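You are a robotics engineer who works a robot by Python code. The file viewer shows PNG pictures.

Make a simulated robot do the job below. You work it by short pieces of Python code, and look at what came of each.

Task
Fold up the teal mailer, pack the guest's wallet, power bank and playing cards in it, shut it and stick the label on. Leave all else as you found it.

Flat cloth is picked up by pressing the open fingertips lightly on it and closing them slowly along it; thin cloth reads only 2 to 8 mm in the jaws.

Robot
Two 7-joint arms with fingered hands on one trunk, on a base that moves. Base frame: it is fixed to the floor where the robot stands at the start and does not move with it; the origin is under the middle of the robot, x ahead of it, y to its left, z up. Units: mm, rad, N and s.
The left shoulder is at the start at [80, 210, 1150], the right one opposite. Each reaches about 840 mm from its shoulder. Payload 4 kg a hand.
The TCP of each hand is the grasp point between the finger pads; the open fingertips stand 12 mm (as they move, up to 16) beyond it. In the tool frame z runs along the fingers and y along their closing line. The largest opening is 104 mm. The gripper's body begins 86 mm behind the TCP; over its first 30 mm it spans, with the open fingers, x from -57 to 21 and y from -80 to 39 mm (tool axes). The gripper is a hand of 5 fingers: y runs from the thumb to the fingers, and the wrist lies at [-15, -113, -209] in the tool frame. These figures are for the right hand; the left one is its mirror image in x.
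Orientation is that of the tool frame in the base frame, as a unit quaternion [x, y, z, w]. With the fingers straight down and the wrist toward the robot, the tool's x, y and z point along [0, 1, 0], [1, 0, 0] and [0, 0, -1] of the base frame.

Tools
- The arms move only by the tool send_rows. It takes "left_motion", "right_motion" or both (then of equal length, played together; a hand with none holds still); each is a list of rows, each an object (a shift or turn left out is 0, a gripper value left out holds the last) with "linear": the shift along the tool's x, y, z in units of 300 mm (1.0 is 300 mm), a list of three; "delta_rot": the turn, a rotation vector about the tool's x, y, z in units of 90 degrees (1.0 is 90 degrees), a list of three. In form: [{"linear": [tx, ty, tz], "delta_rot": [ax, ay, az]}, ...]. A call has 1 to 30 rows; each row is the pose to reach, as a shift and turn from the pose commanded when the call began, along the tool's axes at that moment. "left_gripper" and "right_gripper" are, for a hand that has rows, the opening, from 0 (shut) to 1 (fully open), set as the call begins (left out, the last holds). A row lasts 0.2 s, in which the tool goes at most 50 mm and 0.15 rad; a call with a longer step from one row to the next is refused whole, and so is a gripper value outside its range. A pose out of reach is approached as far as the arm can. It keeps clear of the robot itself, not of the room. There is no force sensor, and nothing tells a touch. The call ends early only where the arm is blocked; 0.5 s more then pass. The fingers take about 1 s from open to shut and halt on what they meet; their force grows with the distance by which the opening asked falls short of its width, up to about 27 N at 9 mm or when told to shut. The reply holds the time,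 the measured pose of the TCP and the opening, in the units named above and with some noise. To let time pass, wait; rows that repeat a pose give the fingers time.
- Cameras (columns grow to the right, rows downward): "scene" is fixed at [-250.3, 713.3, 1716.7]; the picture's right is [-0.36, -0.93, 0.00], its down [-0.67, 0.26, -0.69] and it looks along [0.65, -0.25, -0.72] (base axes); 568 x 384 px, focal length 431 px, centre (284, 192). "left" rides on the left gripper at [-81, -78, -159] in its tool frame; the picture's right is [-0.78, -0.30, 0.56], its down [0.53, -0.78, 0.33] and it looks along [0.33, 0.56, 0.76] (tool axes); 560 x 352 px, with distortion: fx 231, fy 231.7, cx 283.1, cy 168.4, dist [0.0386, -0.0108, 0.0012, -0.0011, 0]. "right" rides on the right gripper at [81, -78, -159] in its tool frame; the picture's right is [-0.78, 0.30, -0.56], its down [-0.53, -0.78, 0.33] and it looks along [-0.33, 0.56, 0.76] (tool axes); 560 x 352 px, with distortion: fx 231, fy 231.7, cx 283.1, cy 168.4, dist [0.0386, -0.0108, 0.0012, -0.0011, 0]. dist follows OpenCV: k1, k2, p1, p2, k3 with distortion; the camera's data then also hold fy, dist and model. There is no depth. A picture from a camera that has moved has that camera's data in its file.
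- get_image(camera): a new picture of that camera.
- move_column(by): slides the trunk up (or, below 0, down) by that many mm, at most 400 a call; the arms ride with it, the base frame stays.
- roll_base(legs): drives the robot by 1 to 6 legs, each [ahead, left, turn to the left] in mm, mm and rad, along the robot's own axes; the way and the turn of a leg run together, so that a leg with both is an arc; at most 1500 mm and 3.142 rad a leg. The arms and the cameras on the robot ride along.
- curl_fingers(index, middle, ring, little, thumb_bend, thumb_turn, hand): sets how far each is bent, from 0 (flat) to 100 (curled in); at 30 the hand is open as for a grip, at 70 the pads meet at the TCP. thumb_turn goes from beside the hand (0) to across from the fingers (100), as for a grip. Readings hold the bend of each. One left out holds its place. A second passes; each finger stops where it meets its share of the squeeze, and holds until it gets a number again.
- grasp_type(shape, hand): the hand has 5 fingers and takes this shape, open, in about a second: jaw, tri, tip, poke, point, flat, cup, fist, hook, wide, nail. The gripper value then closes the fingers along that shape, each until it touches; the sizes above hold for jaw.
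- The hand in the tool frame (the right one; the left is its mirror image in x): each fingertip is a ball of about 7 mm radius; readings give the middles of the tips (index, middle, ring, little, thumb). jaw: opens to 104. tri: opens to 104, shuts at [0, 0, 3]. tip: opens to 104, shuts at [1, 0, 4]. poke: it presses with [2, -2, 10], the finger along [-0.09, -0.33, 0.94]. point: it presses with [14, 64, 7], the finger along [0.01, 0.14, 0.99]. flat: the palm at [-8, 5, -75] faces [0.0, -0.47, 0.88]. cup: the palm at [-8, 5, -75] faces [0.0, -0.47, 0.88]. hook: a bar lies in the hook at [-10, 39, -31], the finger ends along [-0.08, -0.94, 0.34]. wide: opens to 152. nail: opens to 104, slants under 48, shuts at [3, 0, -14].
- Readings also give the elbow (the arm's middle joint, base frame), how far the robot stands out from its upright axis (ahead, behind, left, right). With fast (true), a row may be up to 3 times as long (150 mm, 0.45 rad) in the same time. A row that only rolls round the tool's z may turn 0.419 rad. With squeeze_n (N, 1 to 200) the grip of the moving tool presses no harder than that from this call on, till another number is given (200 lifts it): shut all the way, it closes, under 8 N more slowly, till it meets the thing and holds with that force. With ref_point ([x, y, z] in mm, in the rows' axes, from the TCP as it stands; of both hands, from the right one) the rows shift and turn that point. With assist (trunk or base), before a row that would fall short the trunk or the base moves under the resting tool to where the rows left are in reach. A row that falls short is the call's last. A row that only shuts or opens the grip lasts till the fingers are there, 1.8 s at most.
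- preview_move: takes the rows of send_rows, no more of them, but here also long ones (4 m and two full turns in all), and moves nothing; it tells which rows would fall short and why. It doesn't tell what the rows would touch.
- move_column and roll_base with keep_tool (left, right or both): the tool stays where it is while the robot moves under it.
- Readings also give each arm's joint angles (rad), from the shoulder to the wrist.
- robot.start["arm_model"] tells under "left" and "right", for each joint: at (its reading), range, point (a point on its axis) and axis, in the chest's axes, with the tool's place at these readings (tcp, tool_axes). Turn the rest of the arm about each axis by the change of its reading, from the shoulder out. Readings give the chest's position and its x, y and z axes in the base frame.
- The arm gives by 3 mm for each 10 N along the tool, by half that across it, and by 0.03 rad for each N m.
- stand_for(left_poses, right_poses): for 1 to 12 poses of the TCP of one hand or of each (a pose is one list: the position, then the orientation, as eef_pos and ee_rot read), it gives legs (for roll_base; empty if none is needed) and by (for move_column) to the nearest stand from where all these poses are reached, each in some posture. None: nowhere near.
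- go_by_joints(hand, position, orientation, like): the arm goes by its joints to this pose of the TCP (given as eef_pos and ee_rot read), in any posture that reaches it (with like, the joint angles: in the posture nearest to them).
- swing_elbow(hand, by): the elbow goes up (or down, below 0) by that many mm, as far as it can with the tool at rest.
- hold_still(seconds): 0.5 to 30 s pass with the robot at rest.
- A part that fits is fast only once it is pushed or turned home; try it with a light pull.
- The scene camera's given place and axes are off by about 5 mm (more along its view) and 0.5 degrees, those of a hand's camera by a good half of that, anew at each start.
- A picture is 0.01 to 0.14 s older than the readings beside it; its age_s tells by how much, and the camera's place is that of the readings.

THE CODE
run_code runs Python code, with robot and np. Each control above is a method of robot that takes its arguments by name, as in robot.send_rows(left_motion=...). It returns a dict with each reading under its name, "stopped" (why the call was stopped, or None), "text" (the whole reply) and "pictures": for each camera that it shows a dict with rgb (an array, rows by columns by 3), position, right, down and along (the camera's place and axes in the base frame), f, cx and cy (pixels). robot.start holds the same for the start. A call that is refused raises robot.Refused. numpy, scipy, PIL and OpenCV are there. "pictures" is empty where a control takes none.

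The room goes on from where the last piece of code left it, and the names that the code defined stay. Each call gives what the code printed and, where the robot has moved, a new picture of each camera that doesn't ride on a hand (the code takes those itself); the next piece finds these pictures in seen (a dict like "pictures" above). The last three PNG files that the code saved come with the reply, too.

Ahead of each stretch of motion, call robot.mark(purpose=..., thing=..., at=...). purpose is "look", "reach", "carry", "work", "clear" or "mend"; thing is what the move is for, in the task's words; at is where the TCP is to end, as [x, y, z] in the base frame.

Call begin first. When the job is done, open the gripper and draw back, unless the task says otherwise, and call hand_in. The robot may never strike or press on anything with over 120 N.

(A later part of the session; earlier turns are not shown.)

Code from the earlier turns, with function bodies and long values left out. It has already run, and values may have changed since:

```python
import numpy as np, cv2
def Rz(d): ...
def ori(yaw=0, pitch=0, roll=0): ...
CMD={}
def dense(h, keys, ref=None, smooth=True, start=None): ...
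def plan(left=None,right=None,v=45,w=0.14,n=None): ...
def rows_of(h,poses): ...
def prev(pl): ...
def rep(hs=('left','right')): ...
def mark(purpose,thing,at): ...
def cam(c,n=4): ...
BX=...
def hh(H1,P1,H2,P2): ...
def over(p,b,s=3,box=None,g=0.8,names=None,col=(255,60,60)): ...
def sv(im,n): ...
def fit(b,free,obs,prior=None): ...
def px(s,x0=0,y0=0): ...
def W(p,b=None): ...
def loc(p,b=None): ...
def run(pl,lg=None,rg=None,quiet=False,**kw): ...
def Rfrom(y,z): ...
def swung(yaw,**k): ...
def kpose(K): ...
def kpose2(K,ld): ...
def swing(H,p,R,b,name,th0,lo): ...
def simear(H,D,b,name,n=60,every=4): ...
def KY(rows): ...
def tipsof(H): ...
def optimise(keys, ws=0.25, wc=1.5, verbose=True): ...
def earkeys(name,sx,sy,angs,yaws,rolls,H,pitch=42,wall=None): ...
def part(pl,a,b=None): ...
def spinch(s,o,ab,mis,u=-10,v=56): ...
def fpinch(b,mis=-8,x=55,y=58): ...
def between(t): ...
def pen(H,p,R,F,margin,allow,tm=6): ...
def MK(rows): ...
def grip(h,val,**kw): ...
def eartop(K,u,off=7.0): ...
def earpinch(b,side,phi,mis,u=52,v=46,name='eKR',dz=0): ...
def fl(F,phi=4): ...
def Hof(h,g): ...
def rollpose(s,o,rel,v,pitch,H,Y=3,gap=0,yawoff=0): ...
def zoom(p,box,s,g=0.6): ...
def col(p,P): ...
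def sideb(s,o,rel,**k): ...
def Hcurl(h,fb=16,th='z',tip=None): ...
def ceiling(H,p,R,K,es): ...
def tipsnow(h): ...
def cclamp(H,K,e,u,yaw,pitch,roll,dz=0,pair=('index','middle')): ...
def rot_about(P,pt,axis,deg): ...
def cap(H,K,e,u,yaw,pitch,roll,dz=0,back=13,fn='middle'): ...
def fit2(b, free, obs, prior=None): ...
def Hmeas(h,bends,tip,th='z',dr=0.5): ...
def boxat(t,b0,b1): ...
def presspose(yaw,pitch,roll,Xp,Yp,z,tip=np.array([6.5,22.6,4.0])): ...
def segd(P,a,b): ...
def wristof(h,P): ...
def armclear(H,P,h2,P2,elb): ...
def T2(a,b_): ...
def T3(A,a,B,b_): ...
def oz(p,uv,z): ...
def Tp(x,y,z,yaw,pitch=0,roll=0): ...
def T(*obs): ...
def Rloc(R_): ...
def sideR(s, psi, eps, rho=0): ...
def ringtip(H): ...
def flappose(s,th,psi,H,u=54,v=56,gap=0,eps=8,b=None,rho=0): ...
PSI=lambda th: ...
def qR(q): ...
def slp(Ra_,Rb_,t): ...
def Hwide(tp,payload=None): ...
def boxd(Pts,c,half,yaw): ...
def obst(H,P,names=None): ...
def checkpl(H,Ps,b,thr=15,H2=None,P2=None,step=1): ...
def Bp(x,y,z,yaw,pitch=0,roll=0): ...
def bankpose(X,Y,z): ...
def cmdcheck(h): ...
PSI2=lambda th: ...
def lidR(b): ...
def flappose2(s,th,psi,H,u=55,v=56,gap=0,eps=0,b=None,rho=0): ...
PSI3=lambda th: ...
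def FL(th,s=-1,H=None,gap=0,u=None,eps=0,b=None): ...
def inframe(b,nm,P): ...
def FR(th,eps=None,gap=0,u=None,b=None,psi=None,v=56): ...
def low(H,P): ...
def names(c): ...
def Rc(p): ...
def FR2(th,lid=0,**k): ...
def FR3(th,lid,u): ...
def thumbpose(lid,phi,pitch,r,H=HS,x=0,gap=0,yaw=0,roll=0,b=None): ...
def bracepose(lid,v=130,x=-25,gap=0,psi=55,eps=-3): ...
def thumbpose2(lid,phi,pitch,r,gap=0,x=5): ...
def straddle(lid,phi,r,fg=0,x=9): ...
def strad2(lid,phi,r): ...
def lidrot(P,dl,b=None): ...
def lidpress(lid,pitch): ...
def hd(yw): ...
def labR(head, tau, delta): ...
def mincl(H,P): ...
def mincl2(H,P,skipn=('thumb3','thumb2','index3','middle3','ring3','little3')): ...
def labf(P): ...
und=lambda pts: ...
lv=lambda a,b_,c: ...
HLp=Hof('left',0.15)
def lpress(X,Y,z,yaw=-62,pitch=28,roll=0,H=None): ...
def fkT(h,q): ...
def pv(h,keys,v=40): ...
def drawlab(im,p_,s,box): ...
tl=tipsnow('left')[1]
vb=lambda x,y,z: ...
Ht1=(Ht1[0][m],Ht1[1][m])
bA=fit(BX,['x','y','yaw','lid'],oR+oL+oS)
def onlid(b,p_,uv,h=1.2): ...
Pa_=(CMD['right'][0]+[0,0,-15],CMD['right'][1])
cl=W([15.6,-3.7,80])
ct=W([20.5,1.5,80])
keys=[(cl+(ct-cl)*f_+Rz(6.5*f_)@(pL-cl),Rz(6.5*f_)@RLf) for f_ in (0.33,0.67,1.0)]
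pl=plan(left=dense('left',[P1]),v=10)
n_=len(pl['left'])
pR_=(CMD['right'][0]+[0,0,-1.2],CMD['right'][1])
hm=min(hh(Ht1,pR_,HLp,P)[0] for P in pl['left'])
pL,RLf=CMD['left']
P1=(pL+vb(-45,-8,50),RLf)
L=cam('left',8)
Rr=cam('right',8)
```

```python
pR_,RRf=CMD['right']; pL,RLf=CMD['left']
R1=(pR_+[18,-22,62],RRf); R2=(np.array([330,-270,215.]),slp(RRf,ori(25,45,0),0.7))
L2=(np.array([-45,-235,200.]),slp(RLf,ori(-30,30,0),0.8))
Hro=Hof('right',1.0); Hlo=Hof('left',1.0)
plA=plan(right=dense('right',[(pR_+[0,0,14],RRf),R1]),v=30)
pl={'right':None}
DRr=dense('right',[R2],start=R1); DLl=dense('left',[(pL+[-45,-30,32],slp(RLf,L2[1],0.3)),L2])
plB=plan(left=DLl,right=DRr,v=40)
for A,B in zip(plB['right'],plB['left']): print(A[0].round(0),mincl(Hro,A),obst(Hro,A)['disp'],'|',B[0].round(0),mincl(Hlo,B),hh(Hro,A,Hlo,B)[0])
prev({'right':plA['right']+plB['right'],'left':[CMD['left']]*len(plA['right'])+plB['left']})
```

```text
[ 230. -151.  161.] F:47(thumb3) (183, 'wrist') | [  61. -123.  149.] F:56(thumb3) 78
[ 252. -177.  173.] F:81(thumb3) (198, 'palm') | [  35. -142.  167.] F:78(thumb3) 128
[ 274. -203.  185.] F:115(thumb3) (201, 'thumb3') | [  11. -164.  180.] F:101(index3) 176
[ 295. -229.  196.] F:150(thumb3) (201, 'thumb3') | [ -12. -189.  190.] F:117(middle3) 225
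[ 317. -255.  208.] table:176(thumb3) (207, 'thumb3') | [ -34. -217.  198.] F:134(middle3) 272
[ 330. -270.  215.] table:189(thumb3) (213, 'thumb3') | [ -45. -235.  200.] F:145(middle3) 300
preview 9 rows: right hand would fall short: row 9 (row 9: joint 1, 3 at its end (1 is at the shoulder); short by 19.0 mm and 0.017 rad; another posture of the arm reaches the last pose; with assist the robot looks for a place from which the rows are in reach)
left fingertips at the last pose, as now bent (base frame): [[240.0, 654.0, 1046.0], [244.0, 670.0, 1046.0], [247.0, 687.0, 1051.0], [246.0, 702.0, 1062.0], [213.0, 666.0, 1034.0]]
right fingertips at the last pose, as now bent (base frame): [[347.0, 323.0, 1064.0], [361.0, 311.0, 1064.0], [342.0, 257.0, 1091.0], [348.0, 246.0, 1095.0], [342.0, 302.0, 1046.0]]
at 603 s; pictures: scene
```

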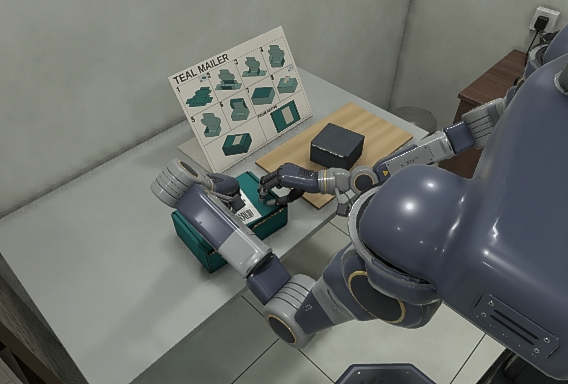

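```python
R2=(np.array([295,-205,235.]),slp(RRf,ori(30,45,0),0.5)); L2=(np.array([-75,-215,200.]),slp(RLf,ori(-30,30,0),0.8))
plB=plan(left=dense('left',[(pL+[-50,-25,32],slp(RLf,L2[1],0.3)),L2]),right=dense('right',[R2],start=R1),v=40)
print([mincl(Hro,A) for A in plB['right']],[mincl(Hlo,B) for B in plB['left']])
full={'right':plA['right']+plB['right'],'left':[CMD['left']]*len(plA['right'])+plB['left']}
t=robot.preview_move(**{h+'_motion':rows_of(h,ps) for h,ps in full.items()})['text']; print(t[:200])
if t.startswith('every row'):
    mark('clear','mailer',R2[0]); r=run(plA,quiet=True); r=run(plB,lg=1.0,rg=1.0)
    S=cam('scene',10); L=cam('left',6); Rr=cam('right',6)
    sv(zoom(S,(150,100,390,300),5),'a.png'); sv(zoom(Rr,(0,0,560,352),2),'b.png'); sv(zoom(L,(0,0,560,352),2),'c.png')
```

```text
['F:42(thumb3)', 'F:67(thumb3)', 'F:92(thumb3)', 'F:117(thumb3)', 'F:143(thumb3)', 'F:158(thumb3)'] ['F:55(thumb3)', 'F:77(thumb3)', 'F:101(index3)', 'sL:115(middle3)', 'F:133(index3)', 'F:144(index3)']
every row is in reach
left fingertips at the last pose, as now bent (base frame): [[246.0, 689.0, 1046.0], [250.0, 706.0, 1046.0], [253.0, 723.0, 1050.0], [252.0, 738.0, 1062.0], [219.0, 701.0, 1034.0
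left at [ -73.7 -214.7  200.1] err [1.3 0.3 0.1] rot err deg [-0.2  0.  -0.1] w 101.5 elb [ -13.2 -539.4  191.9] q [0.41, 0.12, 0.38, 1.92, -2.12, 1.69, 2.01]
right at [ 292.  -206.1  236.1] err [-3.  -1.1  1.1] rot err deg [-0.   0.  -0.1] w 96.7 elb [ 683.5 -540.6  370.8] q [1.46, 1.11, -2.3, 2.13, -1.11, -0.37, 2.0]
at 617 s; pictures: scene, a.png, b.png, c.png
```

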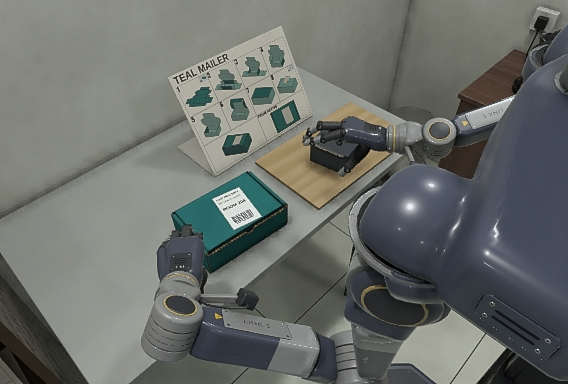

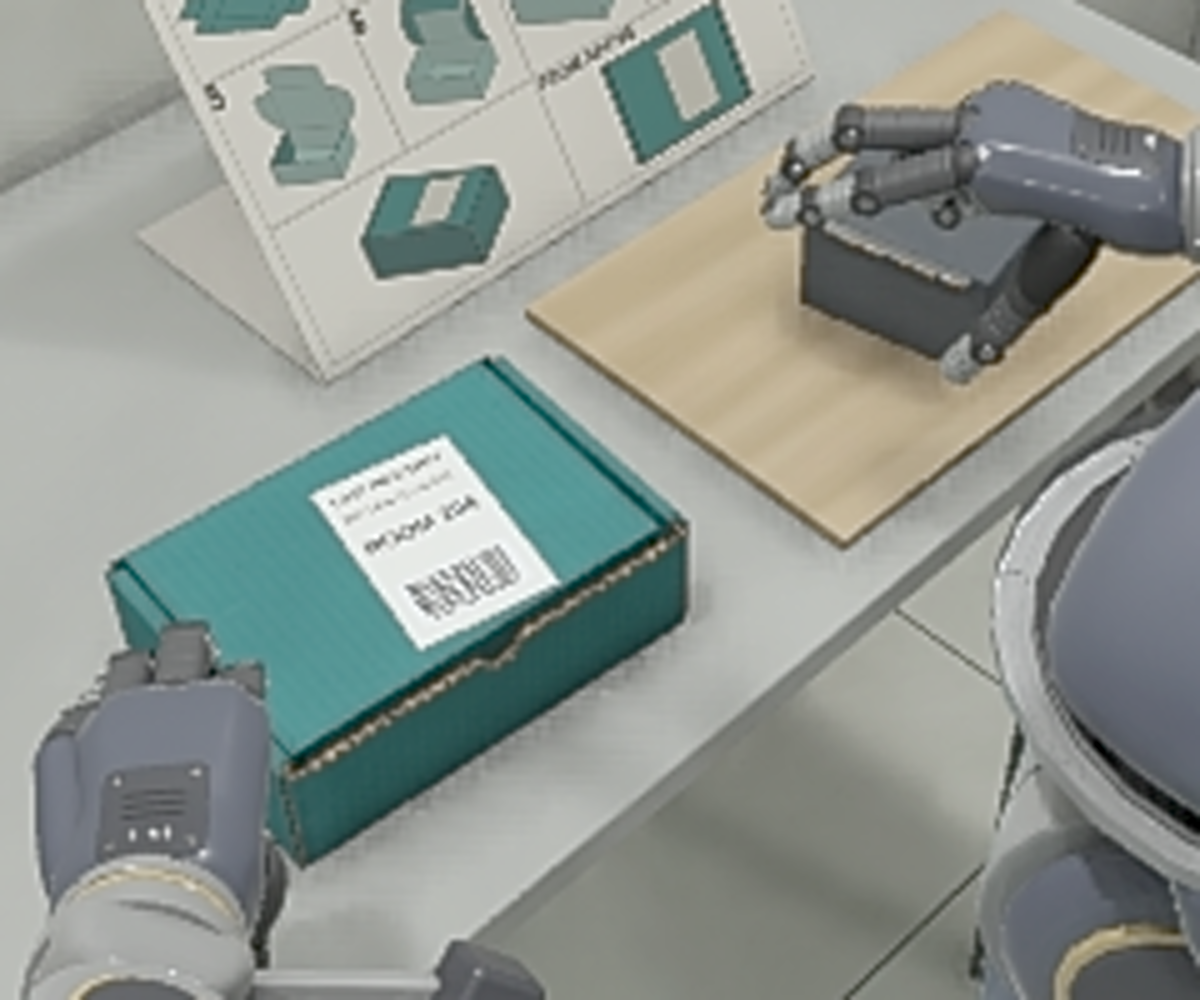

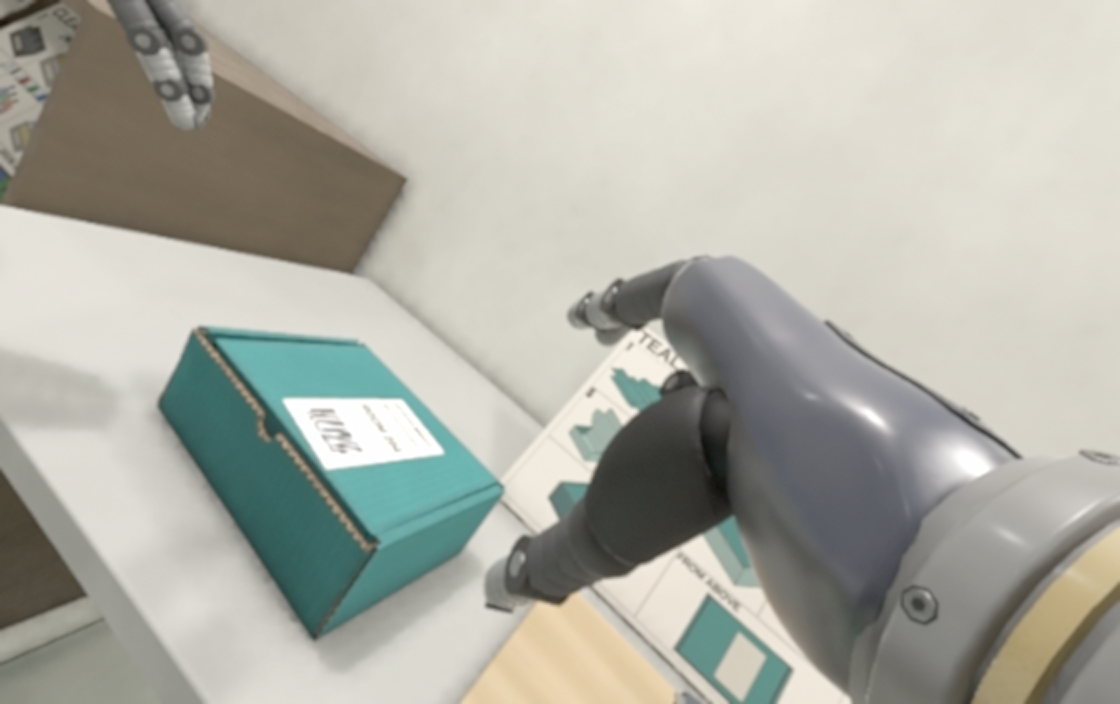

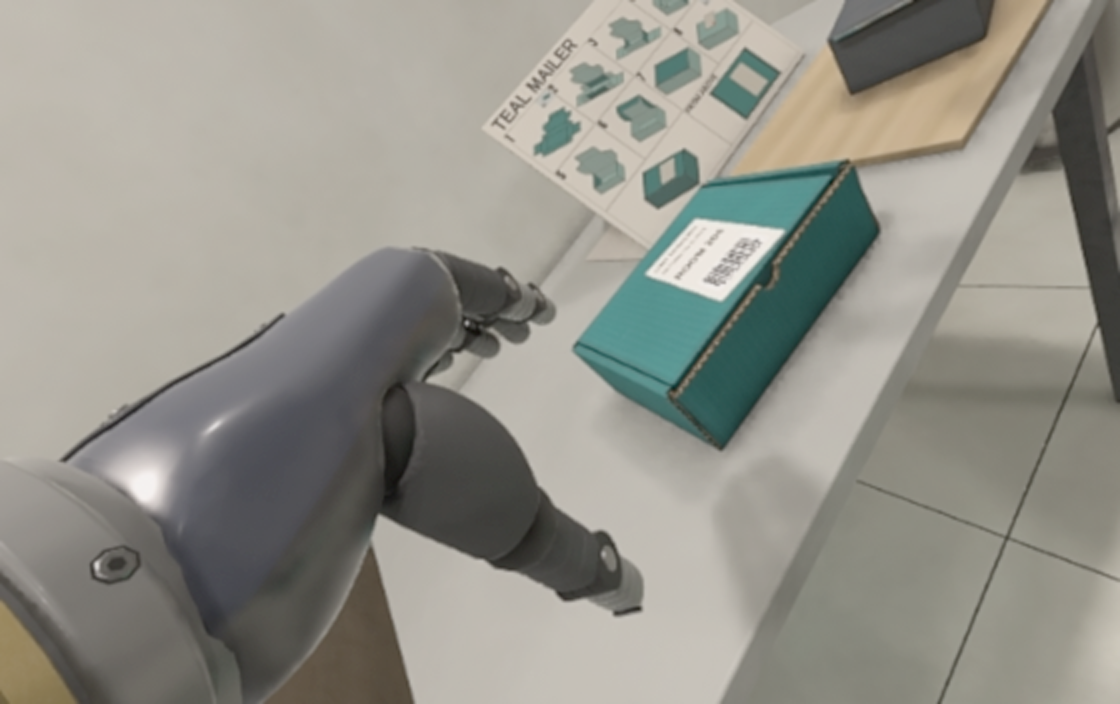

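```python
s5=px(5,150,100)
oS=[(S,'floor',(-118,-76.5),s5(305,866)),(S,'floor',(118,-76.5),s5(688,620)),(S,'lid',(-107.5,149),s5(291,757)),(S,'lid',(107.5,149),s5(660,525)),(S,'lid',(107.5,0),s5(483,360)),(S,'lid',(-107.5,0),s5(125,562)),(S,'F',(115,79),s5(291,778)),(S,'F',(-115,79),s5(688,527))]
bF=fit(BX,['x','y','yaw','lid','F'],oS)
C=np.array([onlid(bF,S,s5(*uv)) for uv in [(422,652),(561,580),(446,432),(307,494)]]); print(C.round(1),C.mean(0).round(1))
d_=(C[2]+C[3]-C[0]-C[1])/2; print('turn',np.degrees(np.arctan2(-d_[0],d_[1])).round(1))
S00=robot.start['pictures']['scene']['rgb']
sv(np.vstack([cv2.resize(np.asarray(S00,np.uint8),None,fx=2,fy=2),cv2.resize(np.asarray(S['rgb'],np.uint8),None,fx=2,fy=2)]),'a.png')
```

```text
{'x': 122.8, 'y': -61.0, 'yaw': -5.7, 'lid': 92.9, 'F': 86.0} rms 0.45
[[-29.7 -60.   77.1]
 [ 48.  -66.8  77. ]
 [ 62.9  48.8  79.5]
 [-16.2  58.1  79.7]] [16.3 -5.  78.3]
turn -6.9
at 617 s; pictures: a.png
```

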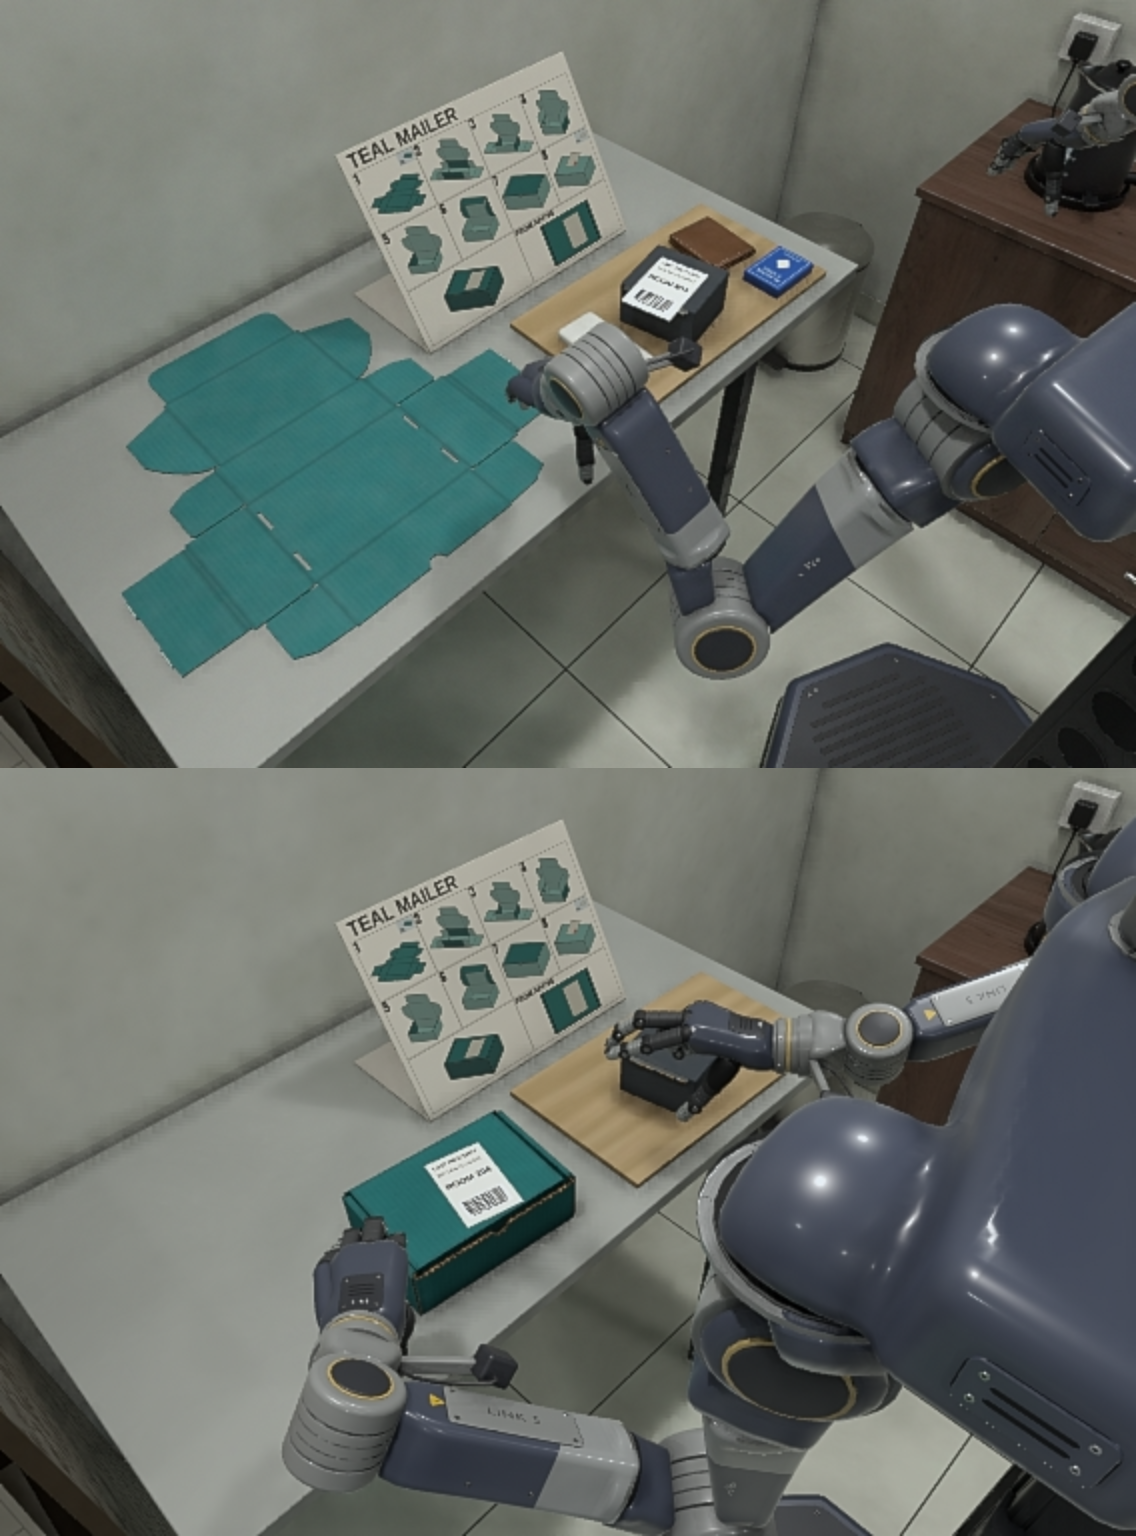

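Request:
hand_in()

```text
Handed in.
```

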